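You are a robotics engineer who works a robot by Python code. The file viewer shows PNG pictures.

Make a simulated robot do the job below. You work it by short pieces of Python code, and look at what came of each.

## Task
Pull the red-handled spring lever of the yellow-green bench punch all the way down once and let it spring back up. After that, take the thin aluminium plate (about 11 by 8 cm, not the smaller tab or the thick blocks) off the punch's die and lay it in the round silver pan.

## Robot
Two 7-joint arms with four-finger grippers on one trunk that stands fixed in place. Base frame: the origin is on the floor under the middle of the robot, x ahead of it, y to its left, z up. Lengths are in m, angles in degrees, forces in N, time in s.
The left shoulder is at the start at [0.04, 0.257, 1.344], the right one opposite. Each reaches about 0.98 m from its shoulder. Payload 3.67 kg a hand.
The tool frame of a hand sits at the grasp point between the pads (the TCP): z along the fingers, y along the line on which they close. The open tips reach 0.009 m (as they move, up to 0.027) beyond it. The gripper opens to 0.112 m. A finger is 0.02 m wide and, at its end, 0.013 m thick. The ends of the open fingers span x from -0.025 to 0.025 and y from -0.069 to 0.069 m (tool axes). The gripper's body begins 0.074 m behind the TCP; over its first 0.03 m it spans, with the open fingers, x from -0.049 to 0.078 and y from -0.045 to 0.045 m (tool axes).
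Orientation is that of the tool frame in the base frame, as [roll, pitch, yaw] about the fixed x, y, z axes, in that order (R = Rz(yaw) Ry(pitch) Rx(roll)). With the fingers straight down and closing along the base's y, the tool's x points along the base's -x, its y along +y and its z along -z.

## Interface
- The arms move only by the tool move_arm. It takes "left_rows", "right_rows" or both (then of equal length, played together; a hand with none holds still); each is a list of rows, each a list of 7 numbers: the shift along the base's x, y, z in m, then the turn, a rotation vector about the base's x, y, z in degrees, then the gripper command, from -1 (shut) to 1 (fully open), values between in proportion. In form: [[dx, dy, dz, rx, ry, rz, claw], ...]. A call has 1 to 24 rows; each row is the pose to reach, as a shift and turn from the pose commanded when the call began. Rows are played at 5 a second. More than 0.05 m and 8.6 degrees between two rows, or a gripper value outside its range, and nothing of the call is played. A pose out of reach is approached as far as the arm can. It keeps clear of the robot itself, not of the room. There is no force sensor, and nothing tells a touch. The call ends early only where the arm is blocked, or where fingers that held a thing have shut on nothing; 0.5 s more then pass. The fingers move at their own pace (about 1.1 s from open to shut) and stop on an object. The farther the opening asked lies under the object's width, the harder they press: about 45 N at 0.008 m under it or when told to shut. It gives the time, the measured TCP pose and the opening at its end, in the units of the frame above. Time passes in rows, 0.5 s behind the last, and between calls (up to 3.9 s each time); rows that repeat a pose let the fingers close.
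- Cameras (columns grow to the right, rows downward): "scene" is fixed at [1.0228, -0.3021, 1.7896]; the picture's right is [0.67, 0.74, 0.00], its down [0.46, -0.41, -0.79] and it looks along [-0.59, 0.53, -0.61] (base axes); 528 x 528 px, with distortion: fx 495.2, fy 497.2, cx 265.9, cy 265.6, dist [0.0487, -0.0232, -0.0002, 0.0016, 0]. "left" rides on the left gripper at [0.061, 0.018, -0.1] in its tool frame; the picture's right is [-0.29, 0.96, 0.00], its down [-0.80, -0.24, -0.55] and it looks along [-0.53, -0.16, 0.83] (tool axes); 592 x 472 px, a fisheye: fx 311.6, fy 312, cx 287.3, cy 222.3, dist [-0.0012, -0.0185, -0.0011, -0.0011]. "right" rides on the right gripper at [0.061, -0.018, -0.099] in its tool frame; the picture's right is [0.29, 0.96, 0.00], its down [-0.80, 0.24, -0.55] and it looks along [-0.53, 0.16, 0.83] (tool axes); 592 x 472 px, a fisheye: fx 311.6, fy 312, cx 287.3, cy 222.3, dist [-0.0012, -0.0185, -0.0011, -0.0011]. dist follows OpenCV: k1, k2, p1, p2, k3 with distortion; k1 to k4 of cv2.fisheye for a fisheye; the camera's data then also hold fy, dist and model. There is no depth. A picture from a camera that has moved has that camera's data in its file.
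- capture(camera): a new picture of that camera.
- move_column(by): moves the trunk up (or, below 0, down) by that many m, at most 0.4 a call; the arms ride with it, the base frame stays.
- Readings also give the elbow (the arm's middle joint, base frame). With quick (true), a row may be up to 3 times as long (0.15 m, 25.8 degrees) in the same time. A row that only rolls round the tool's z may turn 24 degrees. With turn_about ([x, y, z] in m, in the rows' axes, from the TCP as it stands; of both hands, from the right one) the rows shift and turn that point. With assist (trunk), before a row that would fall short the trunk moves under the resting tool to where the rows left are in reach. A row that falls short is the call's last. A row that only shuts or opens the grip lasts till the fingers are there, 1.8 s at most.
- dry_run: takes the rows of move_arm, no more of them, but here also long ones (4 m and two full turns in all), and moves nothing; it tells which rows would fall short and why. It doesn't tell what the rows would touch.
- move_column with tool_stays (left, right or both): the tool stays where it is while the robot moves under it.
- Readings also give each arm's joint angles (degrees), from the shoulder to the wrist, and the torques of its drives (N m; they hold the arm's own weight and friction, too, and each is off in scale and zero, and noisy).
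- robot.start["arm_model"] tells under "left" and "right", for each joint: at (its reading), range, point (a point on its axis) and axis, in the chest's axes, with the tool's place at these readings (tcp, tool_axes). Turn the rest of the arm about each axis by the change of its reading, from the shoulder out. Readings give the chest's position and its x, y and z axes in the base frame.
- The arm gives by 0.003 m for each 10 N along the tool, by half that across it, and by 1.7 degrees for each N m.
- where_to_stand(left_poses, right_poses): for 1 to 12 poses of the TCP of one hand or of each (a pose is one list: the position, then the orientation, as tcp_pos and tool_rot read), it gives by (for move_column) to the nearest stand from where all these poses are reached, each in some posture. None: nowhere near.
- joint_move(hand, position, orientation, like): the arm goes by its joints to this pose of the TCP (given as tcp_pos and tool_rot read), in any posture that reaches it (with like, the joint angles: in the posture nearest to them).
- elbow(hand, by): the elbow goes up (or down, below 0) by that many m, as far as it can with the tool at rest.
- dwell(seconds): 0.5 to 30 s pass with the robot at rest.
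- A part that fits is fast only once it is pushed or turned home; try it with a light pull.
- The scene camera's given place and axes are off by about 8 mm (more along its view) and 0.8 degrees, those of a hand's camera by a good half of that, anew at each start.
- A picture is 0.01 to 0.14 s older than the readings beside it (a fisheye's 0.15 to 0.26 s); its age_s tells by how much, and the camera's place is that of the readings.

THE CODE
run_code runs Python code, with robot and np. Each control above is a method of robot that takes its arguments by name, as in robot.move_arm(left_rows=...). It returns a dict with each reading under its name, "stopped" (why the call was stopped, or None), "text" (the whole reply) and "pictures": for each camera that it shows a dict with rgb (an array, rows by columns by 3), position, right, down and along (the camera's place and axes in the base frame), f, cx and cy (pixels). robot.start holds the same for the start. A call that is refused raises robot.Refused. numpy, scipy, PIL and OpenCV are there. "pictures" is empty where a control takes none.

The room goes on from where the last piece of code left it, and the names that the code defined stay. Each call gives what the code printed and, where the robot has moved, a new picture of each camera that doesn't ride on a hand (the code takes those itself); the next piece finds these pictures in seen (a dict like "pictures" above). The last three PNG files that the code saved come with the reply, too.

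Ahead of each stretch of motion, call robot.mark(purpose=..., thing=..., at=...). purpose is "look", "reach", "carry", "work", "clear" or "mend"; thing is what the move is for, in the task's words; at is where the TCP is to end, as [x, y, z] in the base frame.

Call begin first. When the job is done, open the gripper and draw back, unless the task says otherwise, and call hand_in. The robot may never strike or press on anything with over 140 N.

Request:
begin()

```text
The code runs in /workdir/runs/start0.
t: 0.0
left_tcp_pos: [0.3563, 0.2436, 1.5535]
left_tool_rot: [-179.9, 0.0, -180.0]
left_gripper_width: 0.1118
left_joint angles: [-5.7, 134.3, 52.1, 100.3, -33.8, 111.5, -133.9]
left_joint torques: [9.78, 7.4, 7.2, -8.07, -0.1, -0.11, 0.04]
left_elbow: [0.0866, 0.4901, 1.6032]
right_tcp_pos: [0.4294, -0.0201, 1.5619]
right_tool_rot: [-179.9, -0.1, 179.9]
right_gripper_width: 0.112
right_joint angles: [138.3, 19.2, -89.1, 76.7, -46.6, 114.2, -112.3]
right_joint torques: [19.26, 3.11, 8.9, -7.71, -0.06, -0.07, -0.09]
right_elbow: [0.2676, -0.3421, 1.6028]
trunk travel left (down, up): [-0.464, 0.049]
chest position: [0.0049, 0.001, 1.3429]
chest axes: [[1.0, 0.0, -0.0034], [0.0, 1.0, -0.001], [0.0034, 0.001, 1.0]]
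at 0 s; pictures: scene
```

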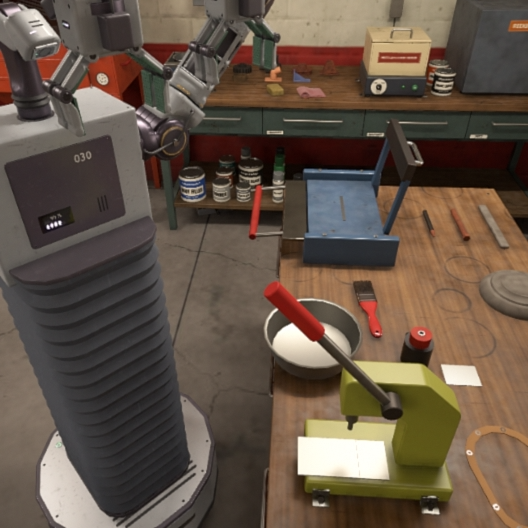

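```python
from PIL import Image
import cv2
print(robot.start.keys())
print(robot.start['arm_model'])
P={}
for c in ['scene','left','right']:
    r=robot.capture(camera=c)
    p=r['pictures'][c]; P[c]=p
    print({k:v for k,v in p.items() if k!='rgb'})
    Image.fromarray(p['rgb']).resize((p['rgb'].shape[1]*2,p['rgb'].shape[0]*2),Image.LANCZOS).save(f'{c}0.png')
print(r['text'])
```

```text
dict_keys(['stopped', 'text', 't', 'left_tcp_pos', 'left_tool_rot', 'left_gripper_width', 'left_joint angles', 'left_joint torques', 'left_elbow', 'right_tcp_pos', 'right_tool_rot', 'right_gripper_width', 'right_joint angles', 'right_joint torques', 'right_elbow', 'trunk travel left (down, up)', 'chest position', 'chest axes', 'pictures', 'arm_model'])
{'left': {'at': [-5.73, 134.28, 52.11, 100.33, -33.85, 111.48, -133.86], 'range': [[-66.0, 170.0], [-23.0, 147.0], [-147.0, 147.0], [2.0, 144.0], [-164.0, 164.0], [-115.0, 115.0], [-172.0, 172.0]], 'point': [[0.0354, 0.1797, 0.0012], [0.0354, 0.2552, 0.0013], [0.0425, 0.3306, 0.0746], [0.0806, 0.4888, 0.262], [0.1688, 0.4226, 0.3343], [0.3434, 0.2404, 0.4348], [0.3438, 0.2404, 0.3798]], 'axis': [[0.0, -1.0, -0.001], [0.9953, 0.0001, -0.0964], [-0.0673, -0.7153, -0.6956], [0.7432, 0.4292, -0.5133], [-0.6429, 0.6708, -0.3698], [0.7206, 0.6934, 0.005], [-0.0064, -0.0006, 1.0]], 'slides': [False, False, False, False, False, False, False], 'tcp': [0.3448, 0.2405, 0.2133], 'tool_axes': [[-1.0, -0.0006, -0.0064], [-0.0007, 1.0, 0.0006], [0.0064, 0.0006, -1.0]]}, 'right': {'at': [138.32, 19.16, -89.09, 76.66, -46.64, 114.25, -112.34], 'range': [[-66.0, 170.0], [-23.0, 147.0], [-147.0, 147.0], [2.0, 144.0], [-164.0, 164.0], [-115.0, 115.0], [-172.0, 172.0]], 'point': [[0.0354, -0.1824, 0.0009], [0.0354, -0.2579, 0.0008], [0.1014, -0.2926, 0.0754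], [0.262, -0.3429, 0.2577], [0.3241, -0.2526, 0.3309], [0.4176, -0.0236, 0.4433], [0.418, -0.0235, 0.3883]], 'axis': [[0.0, -1.0, -0.001], [0.7491, 0.0007, -0.6624], [0.6257, -0.3289, 0.7073], [-0.7525, -0.0157, 0.6584], [0.3442, 0.8429, 0.4136], [-0.9249, 0.3802, -0.0051], [0.0059, 0.001, -1.0]], 'slides': [False, False, False, False, False, False, False], 'tcp': [0.419, -0.0234, 0.2218], 'tool_axes': [[-1.0, 0.0002, -0.0059], [0.0001, 1.0, 0.001], [0.0059, 0.001, -1.0]]}}
{'position': array([ 1.0228, -0.3021,  1.7896]), 'right': array([0.6689, 0.7434, 0.    ]), 'down': array([ 0.457 , -0.4112, -0.7887]), 'along': array([-0.5863,  0.5276, -0.6147]), 'f': 495.2, 'cx': 265.9, 'cy': 265.6, 'fy': 497.2, 'dist': array([ 0.0487, -0.0232, -0.0002,  0.0016,  0.    ]), 'model': 'radial', 'age_s': 0.043}
{'position': array([0.2938, 0.2628, 1.6546]), 'right': array([ 2.892e-01,  9.573e-01, -1.000e-04]), 'down': array([ 0.7974, -0.2409,  0.5533]), 'along': array([ 0.5297, -0.16  , -0.833 ]), 'f': 311.6, 'cx': 287.3, 'cy': 222.3, 'fy': 312.0, 'dist': array([-0.0012, -0.0185, -0.0011, -0.0011]), 'model': 'fisheye', 'age_s': 0.182}
{'position': array([ 0.368 , -0.0385,  1.6613]), 'right': array([-2.878e-01,  9.576e-01, -5.000e-04]), 'down': array([0.798 , 0.2401, 0.5528]), 'along': array([ 0.5295,  0.1587, -0.8334]), 'f': 311.6, 'cx': 287.3, 'cy': 222.3, 'fy': 312.0, 'dist': array([-0.0012, -0.0185, -0.0011, -0.0011]), 'model': 'fisheye', 'age_s': 0.192}
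taken
at 0 s; pictures: scene0.png, left0.png, right0.png
```

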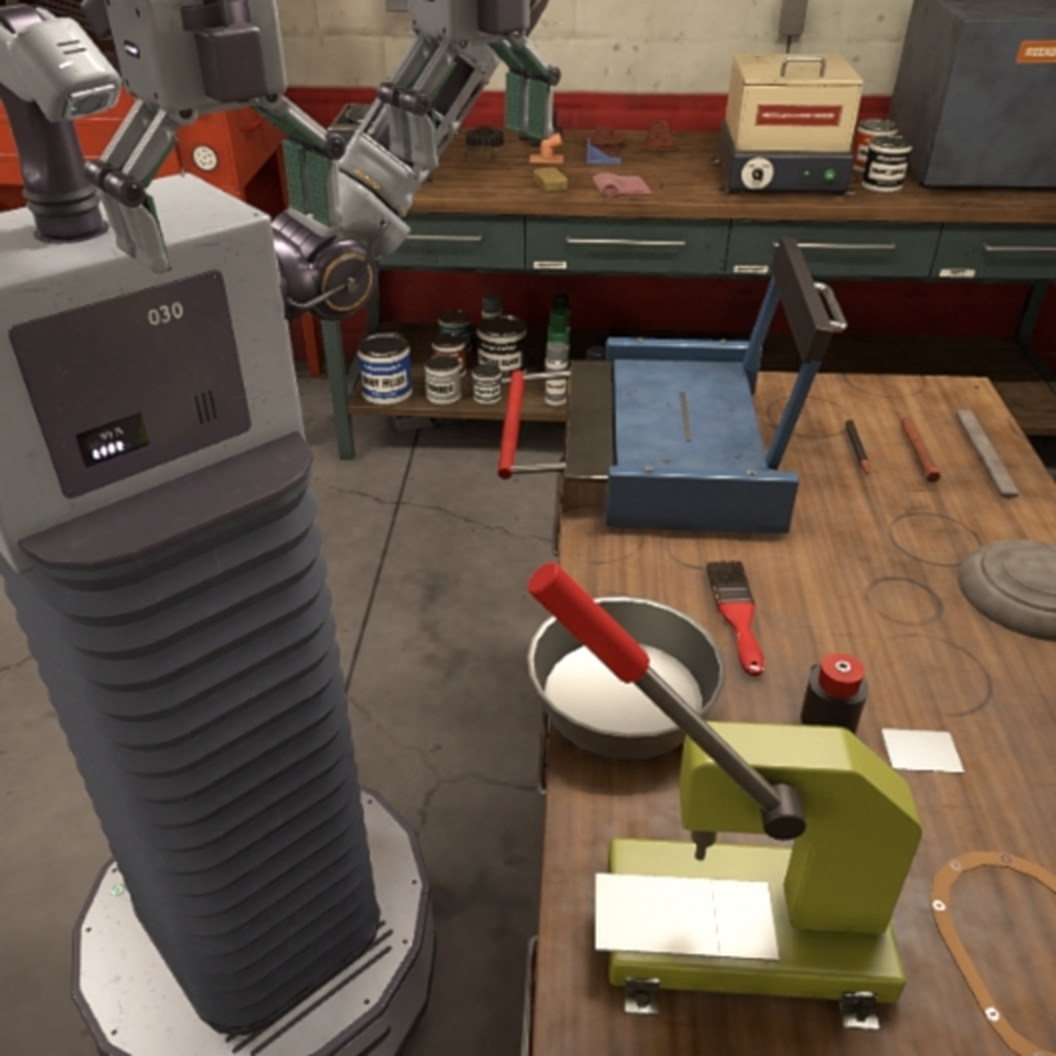

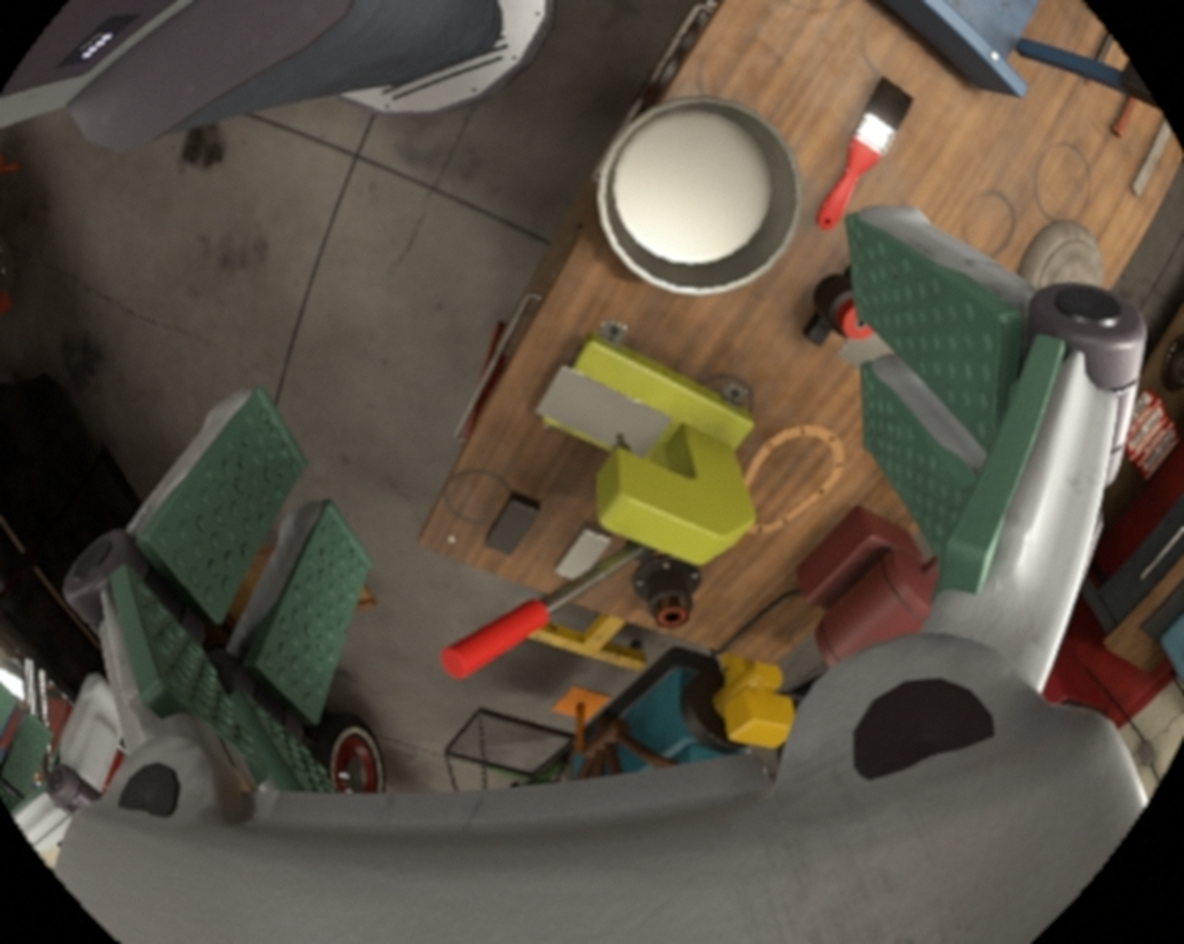

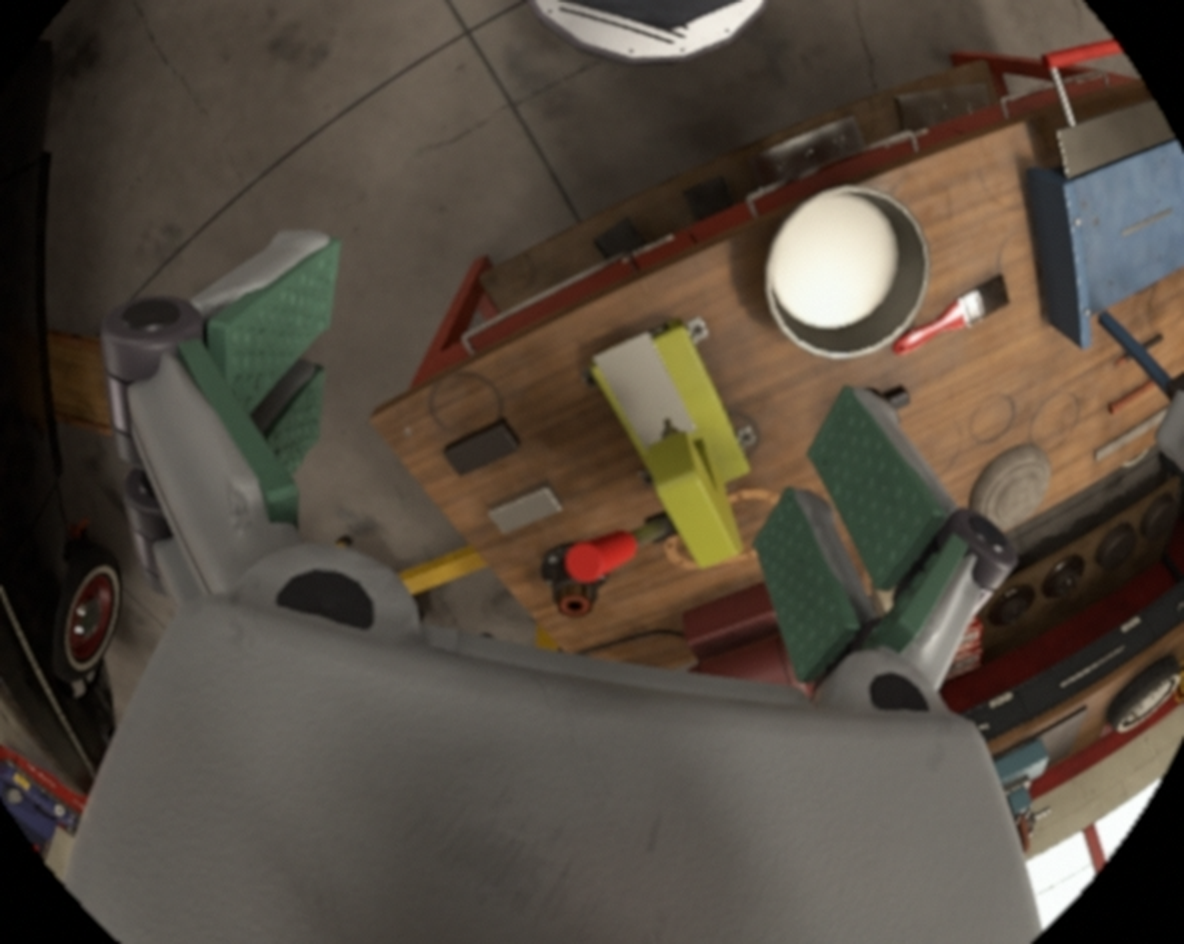

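```python
from PIL import ImageDraw
from scipy.spatial.transform import Rotation as Rot
def Kmat(p): return np.array([[p['f'],0,p['cx']],[0,p['fy'],p['cy']],[0,0,1.]])
def ray(p,u,v):
    pt=np.array([[[u,v]]],float)
    if p['model']=='fisheye': n=cv2.fisheye.undistortPoints(pt,Kmat(p),np.array(p['dist'],float))[0,0]
    else: n=cv2.undistortPoints(pt,Kmat(p),np.array(p['dist'],float))[0,0]
    d=n[0]*p['right']+n[1]*p['down']+p['along']
    return np.array(p['position'],float),d/np.linalg.norm(d)
def proj(p,X):
    X=np.atleast_2d(np.array(X,float))-p['position']
    c=np.stack([X@p['right'],X@p['down'],X@p['along']],1)
    if p['model']=='fisheye':
        r=np.hypot(c[:,0],c[:,1]); th=np.arctan2(r,c[:,2]); k=p['dist']
        td=th*(1+k[0]*th**2+k[1]*th**4+k[2]*th**6+k[3]*th**8)
        s=td/np.maximum(r,1e-9)
        return np.stack([p['f']*c[:,0]*s+p['cx'],p['fy']*c[:,1]*s+p['cy']],1)
    return cv2.projectPoints(c.reshape(-1,1,3),np.zeros(3),np.zeros(3),Kmat(p),np.array(p['dist'],float))[0].reshape(-1,2)
def tri(obs):
    A=np.zeros((3,3));b=np.zeros(3)
    for p,u,v in obs:
        o,d=ray(p,u,v);M=np.eye(3)-np.outer(d,d);A+=M;b+=M@o
    X=np.linalg.solve(A,b)
    return X,[np.round(proj(p,X)[0]-[u,v],1) for p,u,v in obs]
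def onz(p,u,v,z):
    o,d=ray(p,u,v);return o+d*(z-o[2])/d[2]
def crop(p,box,name,s=6,pts=None,step=10):
    x0,y0,x1,y1=box
    im=Image.fromarray(p['rgb'][y0:y1,x0:x1]).resize(((x1-x0)*s,(y1-y0)*s),Image.BICUBIC)
    d=ImageDraw.Draw(im)
    for x in range((x0//step+1)*step,x1,step):
        X=(x-x0+.5)*s; d.line([X,0,X,8],fill='cyan'); d.text((X-8,9),str(x),fill='cyan')
    for y in range((y0//step+1)*step,y1,step):
        Y=(y-y0+.5)*s; d.line([0,Y,8,Y],fill='cyan'); d.text((10,Y-5),str(y),fill='cyan')
    if pts is not None:
        for u,v in pts:
            X=(u-x0+.5)*s;Y=(v-y0+.5)*s; d.ellipse([X-2,Y-2,X+2,Y+2],fill='magenta')
    im.save(name)
crop(P['scene'],(250,270,480,528),'a.png',5)
crop(P['left'],(205,140,400,350),'b.png',6)
crop(P['right'],(240,140,400,310),'c.png',7)
```

```text
at 0 s; pictures: a.png, b.png, c.png
```

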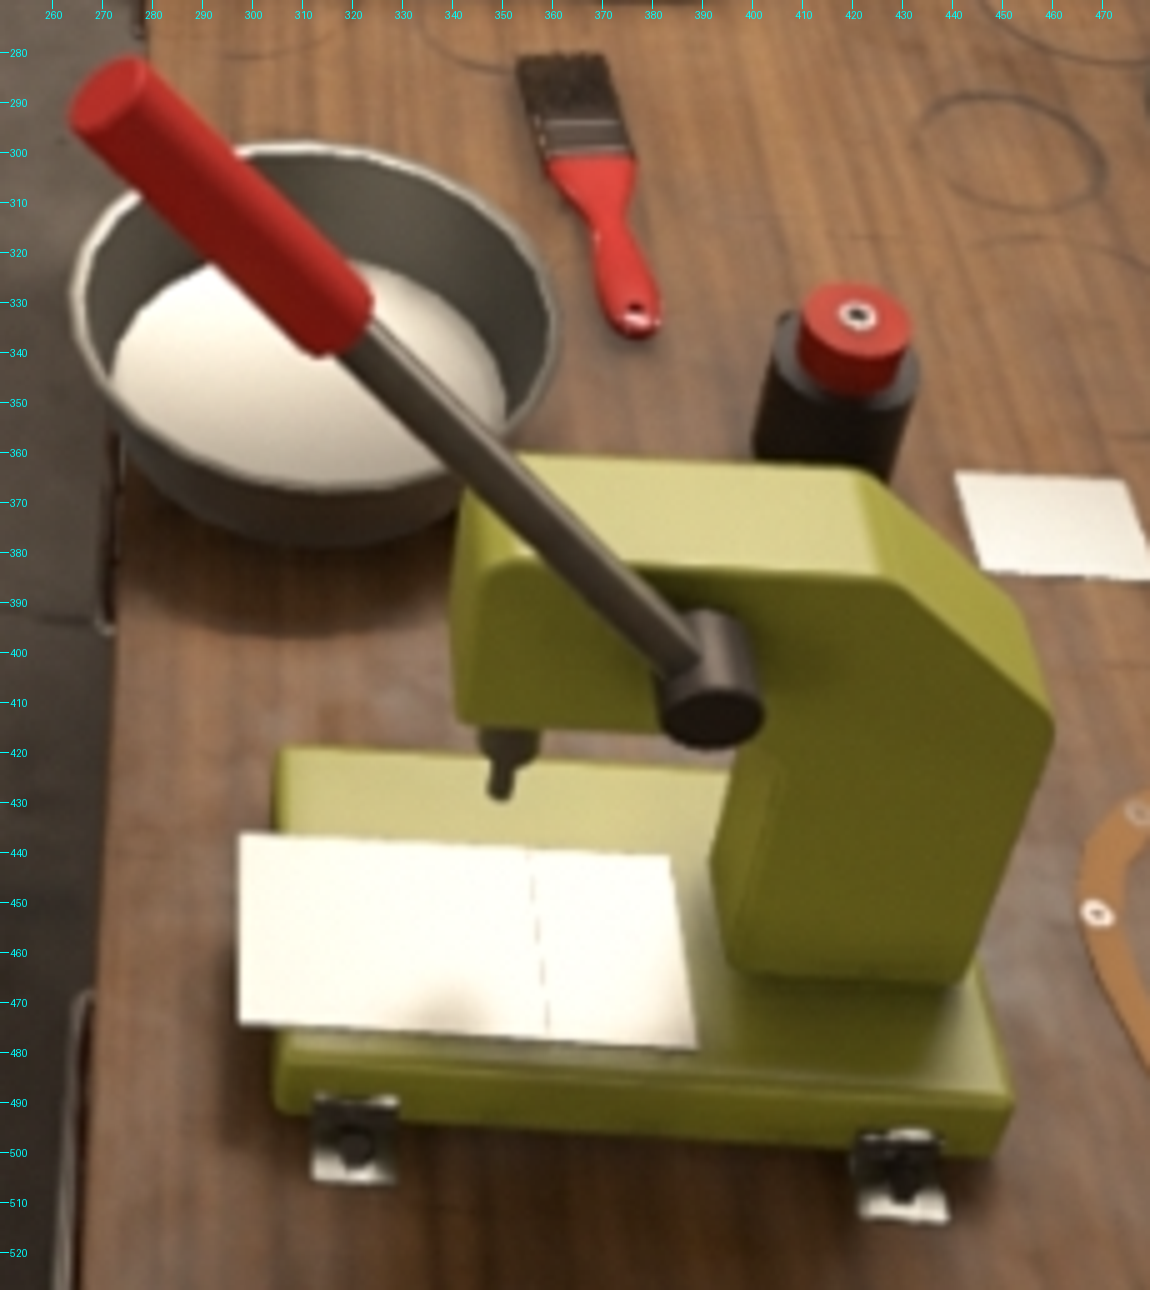

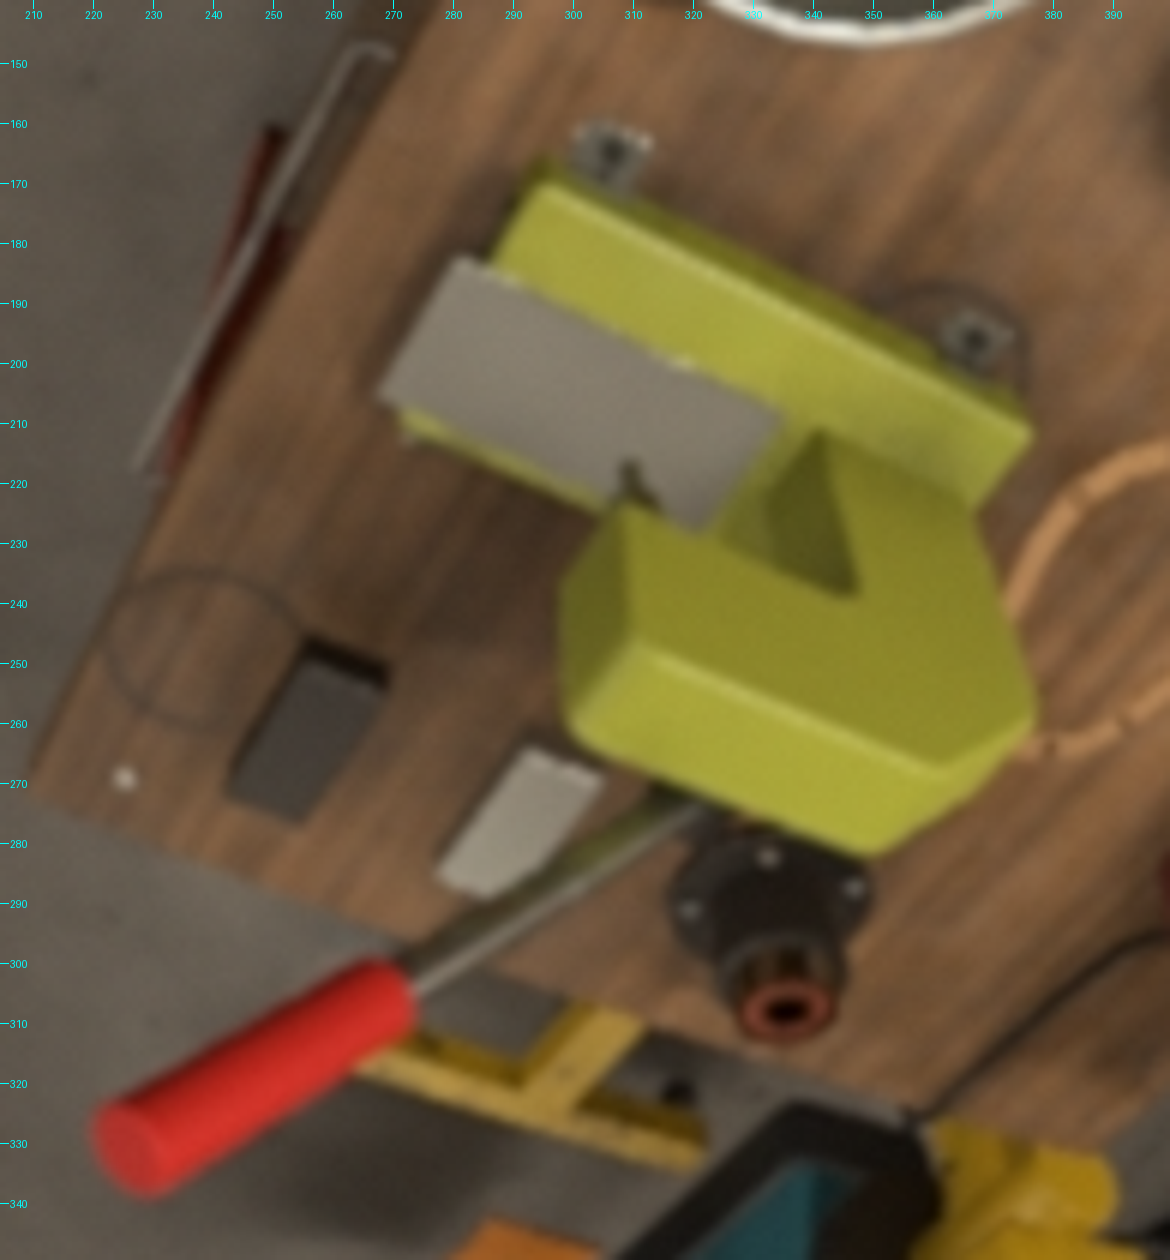

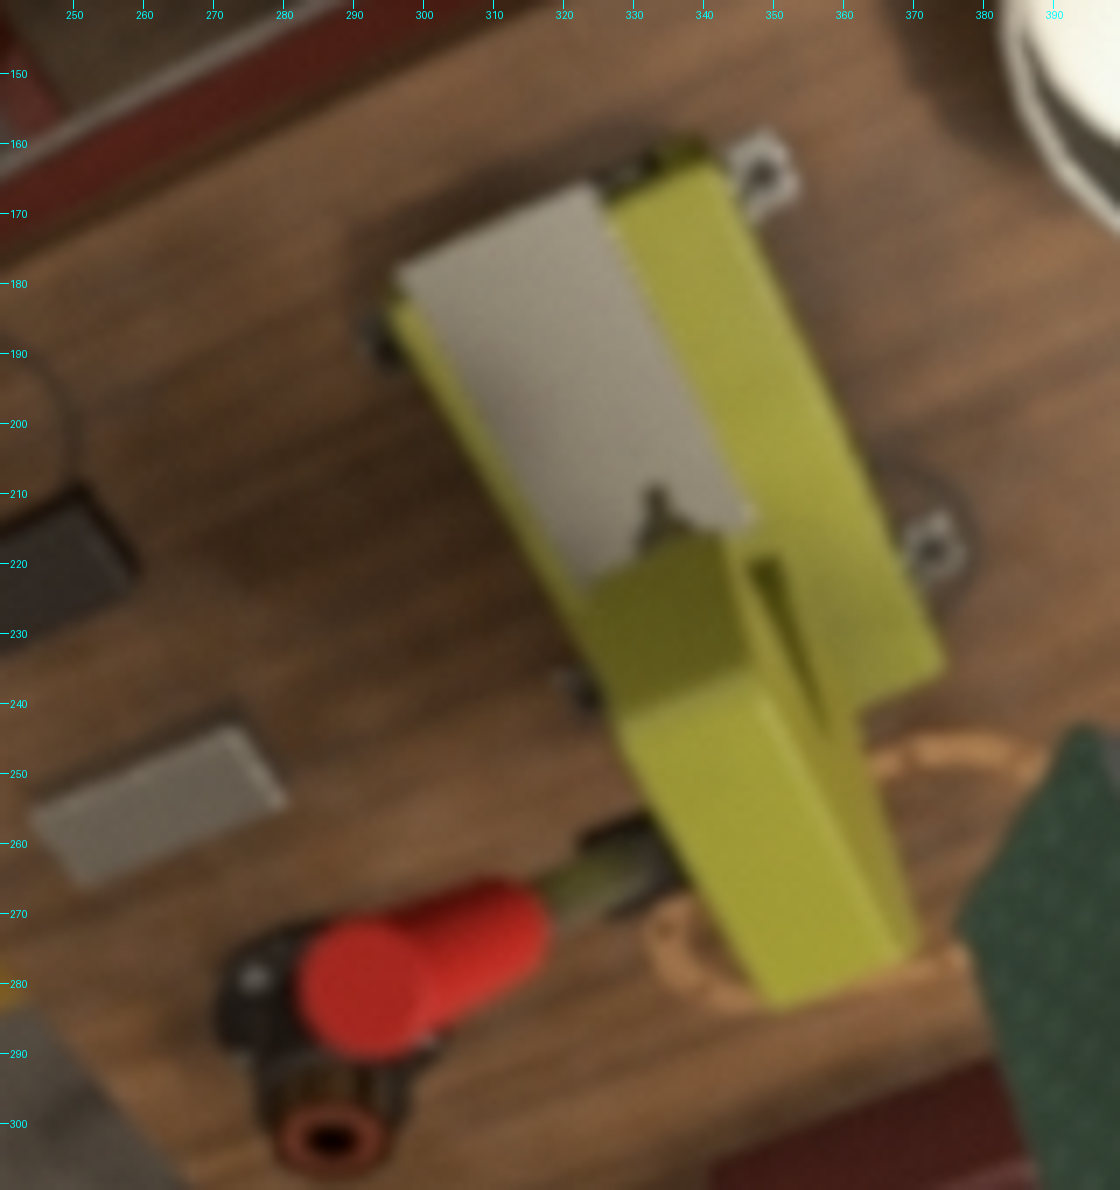

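```python
S,L,R=P['scene'],P['left'],P['right']
def cs(x,y): return (S,250+x/5-.5,270+y/5-.5)
def cl(x,y): return (L,205+x/6-.5,140+y/6-.5)
def cr(x,y): return (R,240+x/7-.5,140+y/7-.5)
obs={
'pl_front_far':[cs(240,832),cl(460,254),cr(588,180)],
'pl_front_near':[cs(240,1024),cl(376,398),cr(394,268)],
'pl_back_far':[cs(669,856),cl(786,414),cr(759,520)],
'pl_back_near':[cs(696,1048),cl(700,537),cr(583,598)],
'seam_far':[cs(528,849),cl(682,363)],
'handle_end':[cs(110,97),cl(135,1150),cr(362,988)],
'handle_base':[cs(335,315),cl(380,1000),cr(497,930)],
'punch_tip':[cs(500,795),cl(629,463),cr(656,488)],
'base_far_front':[cs(280,748),cl(542,184),cr(712,163)],
'base_far_back':[cl(1032,434),cr(943,665)],
'head_top_far_back':[cs(868,468),cl(940,770),cr(905,955)],
'head_top_near_back':[cs(885,580),cl(872,855),cr(778,1008)],
'head_top_near_front':[cs(505,563),cl(572,730),cr(622,728)],
'bolt1':[cl(612,153),cr(762,175)],
'bolt2':[cl(975,340),cr(932,550)],
}
X={}
for k,o in obs.items():
    X[k],e=tri(o);print(k,np.round(X[k],4),e)
```

```text
pl_front_far [0.64   0.1383 0.9115] [array([ 4.1, -1.5]), array([-1. ,  0.8]), array([-1. , -2.6])]
pl_front_near [0.697  0.0801 0.9134] [array([ 4. , -1.5]), array([-0.9,  0.3]), array([-1.2, -1.9])]
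pl_back_far [0.7602 0.2582 0.9121] [array([ 4.4, -1.9]), array([-1.6,  0.3]), array([-0.6, -2. ])]
pl_back_near [0.8161 0.2021 0.9126] [array([ 5.3, -1.9]), array([-1.9,  0.4]), array([-0.4, -2.1])]
seam_far [0.7191 0.2177 0.9071] [array([ 2.8, -0.8]), array([-1.9, -0.8])]
handle_end [0.6523 0.0495 1.3554] [array([ 4.4, -2.1]), array([-2.3, -1.8]), array([-2. , -0.3])]
handle_base [0.6979 0.0986 1.2744] [array([ 5. , -2.4]), array([-2.5, -1.2]), array([-1.5, -1.1])]
punch_tip [0.7231 0.1886 0.9794] [array([ 4.3, -1.8]), array([-1.4,  0.4]), array([-0.8, -2.2])]
base_far_front [0.6207 0.1818 0.9055] [array([ 4.1, -1.6]), array([-1. ,  0.9]), array([-1.1, -2.8])]
base_far_back [0.8194 0.3794 0.8944] [array([0.2, 0.4]), array([-0. , -0.4])]
head_top_far_back [0.783  0.2833 1.1417] [array([ 4.6, -2.6]), array([-2.2, -0.4]), array([-0.5, -1.7])]
head_top_near_back [0.815  0.2492 1.1434] [array([ 6.5, -3.6]), array([-3. , -0.9]), array([-0.8, -1.8])]
head_top_near_front [0.7255 0.1582 1.1381] [array([ 2.7, -1.3]), array([-1.2, -0.4]), array([-0.7, -0.8])]
bolt1 [0.6329 0.2172 0.8713] [array([0.8, 1.5]), array([ 0.1, -1.6])]
bolt2 [0.7814 0.3643 0.8605] [array([0.4, 0.9]), array([ 0. , -0.9])]
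at 0 s; pictures: none, as the robot has not moved
```

```python
crop(P['scene'],(240,110,528,400),'a.png',4)
crop(P['left'],(280,0,592,200),'b.png',4)
crop(P['right'],(360,10,592,290),'c.png',4)
```

```text
at 0 s; pictures: a.png, b.png, c.png
```

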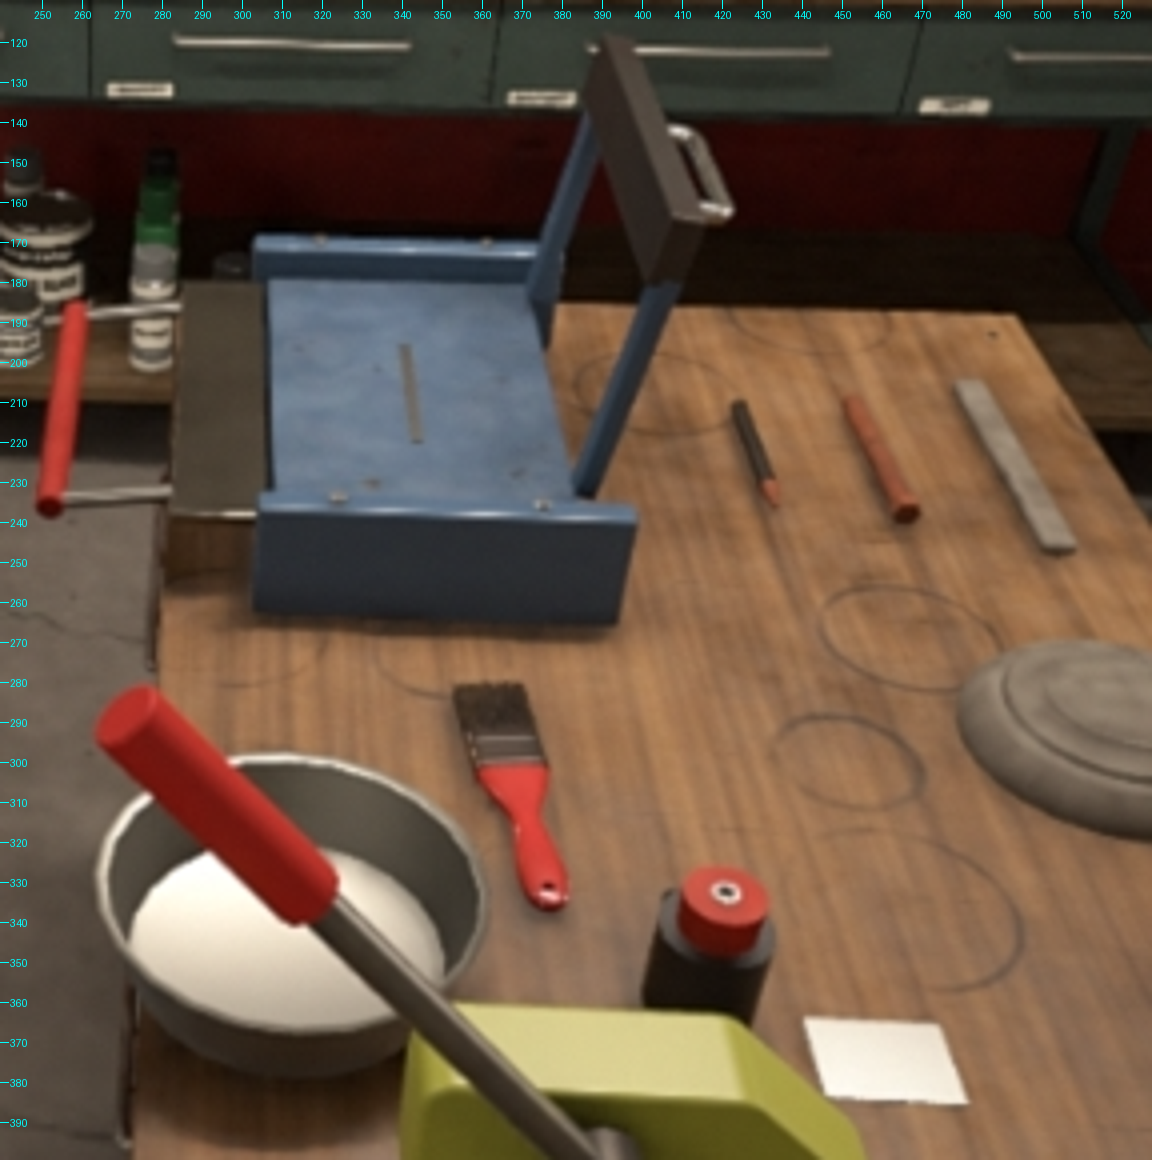

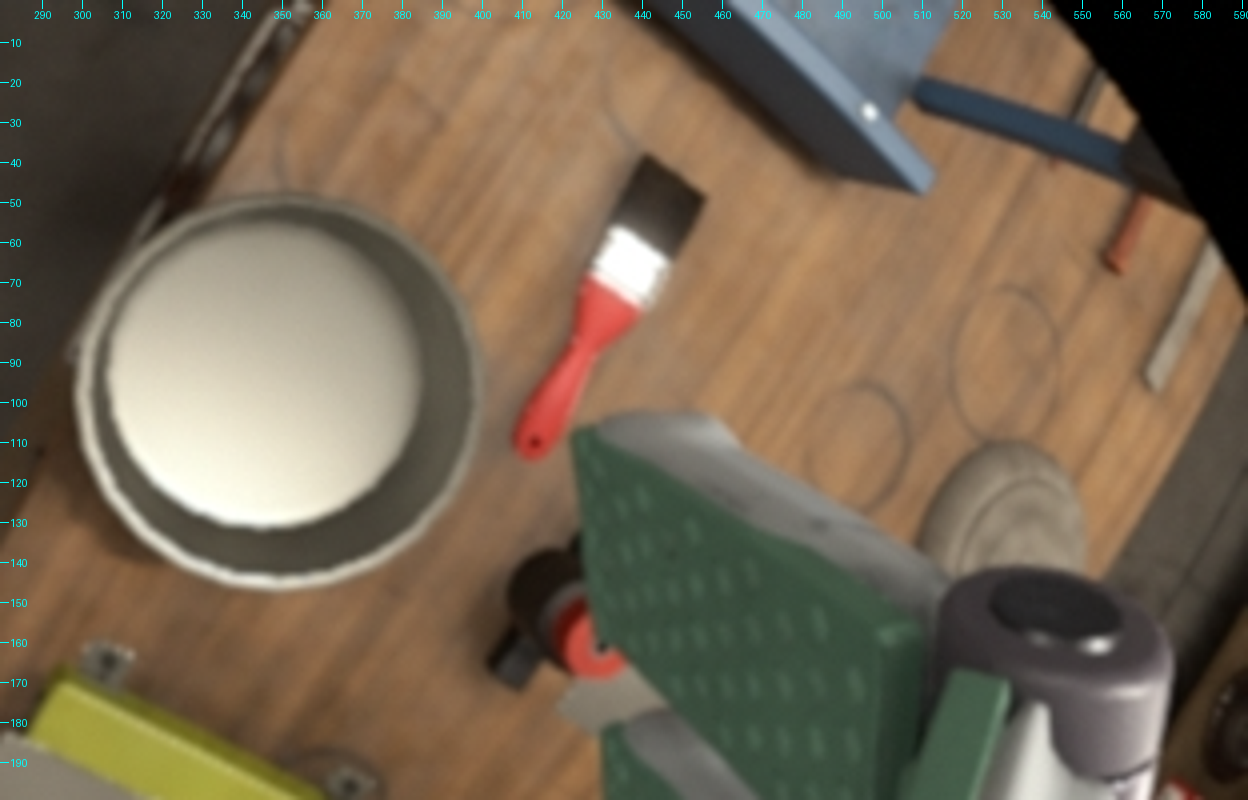

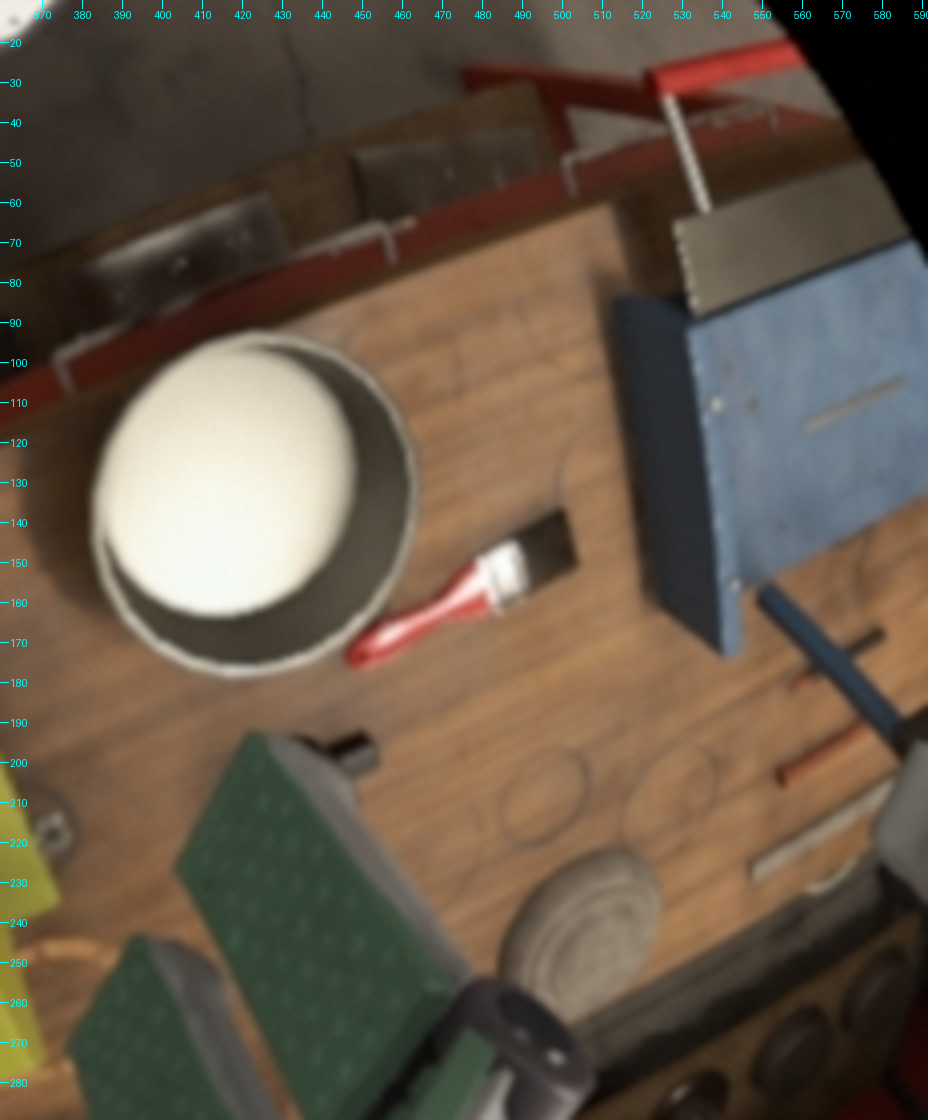

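```python
from scipy.optimize import least_squares
def cs2(x,y): return (S,240+x/4-.5,110+y/4-.5)
def cl2(x,y): return (L,280+x/4-.5,0+y/4-.5)
def cr2(x,y): return (R,360+x/4-.5,10+y/4-.5)
S['cam']='scene';L['cam']='left';R['cam']='right'
obs.update({
'brush_hole':[cs2(548,886),cl2(535,442),cr2(362,653)],
'brush_c1':[cs2(453,686),cl2(646,153),cr2(563,509)],
'brush_c2':[cs2(524,683),cl2(708,197),cr2(578,565)],
'ring1':[cs2(848,761),cl2(858,447),cr2(545,797)],
'ring2':[cs2(912,637),cl2(1004,365),cr2(670,800)],
'bluebolt':[cs2(543,504),cl2(869,112),cr2(735,584)],
'bluebolt2':[cs2(338,497),cr2(716,404)],
'redrod':[cs2(906,513),cl2(1114,266),cr2(783,779)],
'grey':[cs2(1060,550),cl2(1153,388),cr2(753,875)],
'redbar':[cs2(50,507),cr2(653,84)],
'knob':[cs2(726,891),cl2(603,645)],
})
def corr(p,c):
    # c: 6 params in camera axes (shift, rotvec)
    B=np.stack([p['right'],p['down'],p['along']],1)
    B2=B@Rot.from_rotvec(c[3:]).as_matrix()
    q=dict(p);q['position']=p['position']+B@c[:3];q['right'],q['down'],q['along']=B2.T
    return q
cams=['scene','left','right']
sig={'scene':np.r_[.004,.004,.007,[np.radians(.46)]*3],'left':np.r_[.0025,.0025,.004,[np.radians(.27)]*3],'right':np.r_[.0025,.0025,.004,[np.radians(.27)]*3]}
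def ba(obs,extra=None,w={}):
    ks=list(obs)
    x0=np.r_[np.zeros(18),np.concatenate([tri(obs[k])[0] for k in ks])]
    def f(x):
        C={c:x[6*i:6*i+6] for i,c in enumerate(cams)}
        XX={k:x[18+3*i:21+3*i] for i,k in enumerate(ks)}
        r=[C[c]/sig[c] for c in cams]
        cache={}
        for k in ks:
            for p,u,v in obs[k]:
                if id(p) not in cache: cache[id(p)]=corr(p,C[p['cam']])
                r.append((proj(cache[id(p)],XX[k])[0]-[u,v])/w.get(k,0.5))
        if extra: r.append(extra(XX))
        return np.concatenate(r)
    s=least_squares(f,x0,x_scale=0.005)
    x=s.x
    cov=np.linalg.inv(s.jac.T@s.jac); sd=np.sqrt(np.diag(cov))
    print('cost',s.cost,len(s.fun)-len(x))
    return {c:x[6*i:6*i+6] for i,c in enumerate(cams)},{k:x[18+3*i:21+3*i] for i,k in enumerate(ks)},{k:sd[18+3*i:21+3*i] for i,k in enumerate(ks)}
def extra(X):
    z=[X[k][2] for k in ['pl_front_far','pl_front_near','pl_back_far','pl_back_near']]
    return np.r_[(np.array(z)-np.mean(z))/.001,(X['ring1'][2]-X['ring2'][2])/.0005]
W={'head_top_far_back':2,'head_top_near_back':2,'head_top_near_front':2,'handle_base':1.5,'base_far_front':1,'seam_far':1,'knob':1}
C,X,SD=ba(obs,extra,W)
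for c in C: print(c,np.round(C[c][:3],4),np.round(np.degrees(C[c][3:]),2))
for k in X: print(k,np.round(X[k],4),np.round(SD[k],4))
```

```text
cost 25.8120864590458 69
scene [ 0.0031  0.0009 -0.0026] [ 1.1   0.2  -0.13]
left [-0.002  -0.0009  0.0077] [-0.37 -0.06  0.21]
right [ 0.002   0.001  -0.0079] [ 0.14  0.07 -0.04]
pl_front_far [0.6346 0.141  0.9311] [0.0036 0.003  0.0064]
pl_front_near [0.6911 0.0839 0.9311] [0.0038 0.003  0.0063]
pl_back_far [0.7534 0.2585 0.9312] [0.0042 0.0036 0.0064]
pl_back_near [0.8084 0.2029 0.9309] [0.0045 0.0034 0.0064]
seam_far [0.7148 0.2195 0.9312] [0.0043 0.0038 0.0071]
handle_end [0.6475 0.0538 1.3618] [0.0028 0.0021 0.0029]
handle_base [0.693  0.1021 1.2823] [0.0035 0.0028 0.0039]
punch_tip [0.717  0.1903 0.996 ] [0.0038 0.0031 0.0058]
base_far_front [0.6156 0.1835 0.9264] [0.0038 0.0035 0.007 ]
base_far_back [0.8004 0.368  0.926 ] [0.0058 0.0045 0.0085]
head_top_far_back [0.7777 0.2838 1.1536] [0.0047 0.0043 0.0059]
head_top_near_back [0.8091 0.2496 1.1542] [0.0047 0.0042 0.0058]
head_top_near_front [0.7205 0.1612 1.1498] [0.0043 0.0037 0.0057]
bolt1 [0.624  0.2135 0.8958] [0.0041 0.0034 0.0082]
bolt2 [0.7643 0.3537 0.8926] [0.0055 0.0044 0.0089]
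brush_hole [0.5423 0.517  0.9046] [0.0036 0.0053 0.0076]
brush_c1 [0.3695 0.631  0.9021] [0.0036 0.0068 0.0086]
brush_c2 [0.4021 0.6703 0.9036] [0.0036 0.0072 0.0086]
ring1 [0.5947 0.7843 0.8885] [0.0042 0.0083 0.0088]
ring2 [0.5481 0.9443 0.8884] [0.0043 0.01   0.0088]
bluebolt [0.3432 0.7494 0.994 ] [0.0036 0.0082 0.0082]
bluebolt2 [0.2394 0.6426 0.996 ] [0.0042 0.008  0.0086]
redrod [0.4678 1.0714 0.9052] [0.0043 0.0124 0.0099]
grey [0.5722 1.1197 0.9029] [0.0047 0.0127 0.0097]
redbar [0.0487 0.5278 0.9436] [0.0063 0.0081 0.0105]
knob [0.6544 0.5193 0.9819] [0.0042 0.0056 0.0072]
at 0 s; pictures: none, as the robot has not moved
```

```python
def bright(p,g=1.8):
    q=dict(p);q['rgb']=np.clip(p['rgb'].astype(float)*g,0,255).astype(np.uint8);return q
crop(bright(L),(70,0,300,200),'a.png',5)
crop(bright(R),(130,0,400,140),'b.png',5)
crop(bright(S,1.4),(100,330,280,528),'c.png',6)
```

```text
at 0 s; pictures: a.png, b.png, c.png
```

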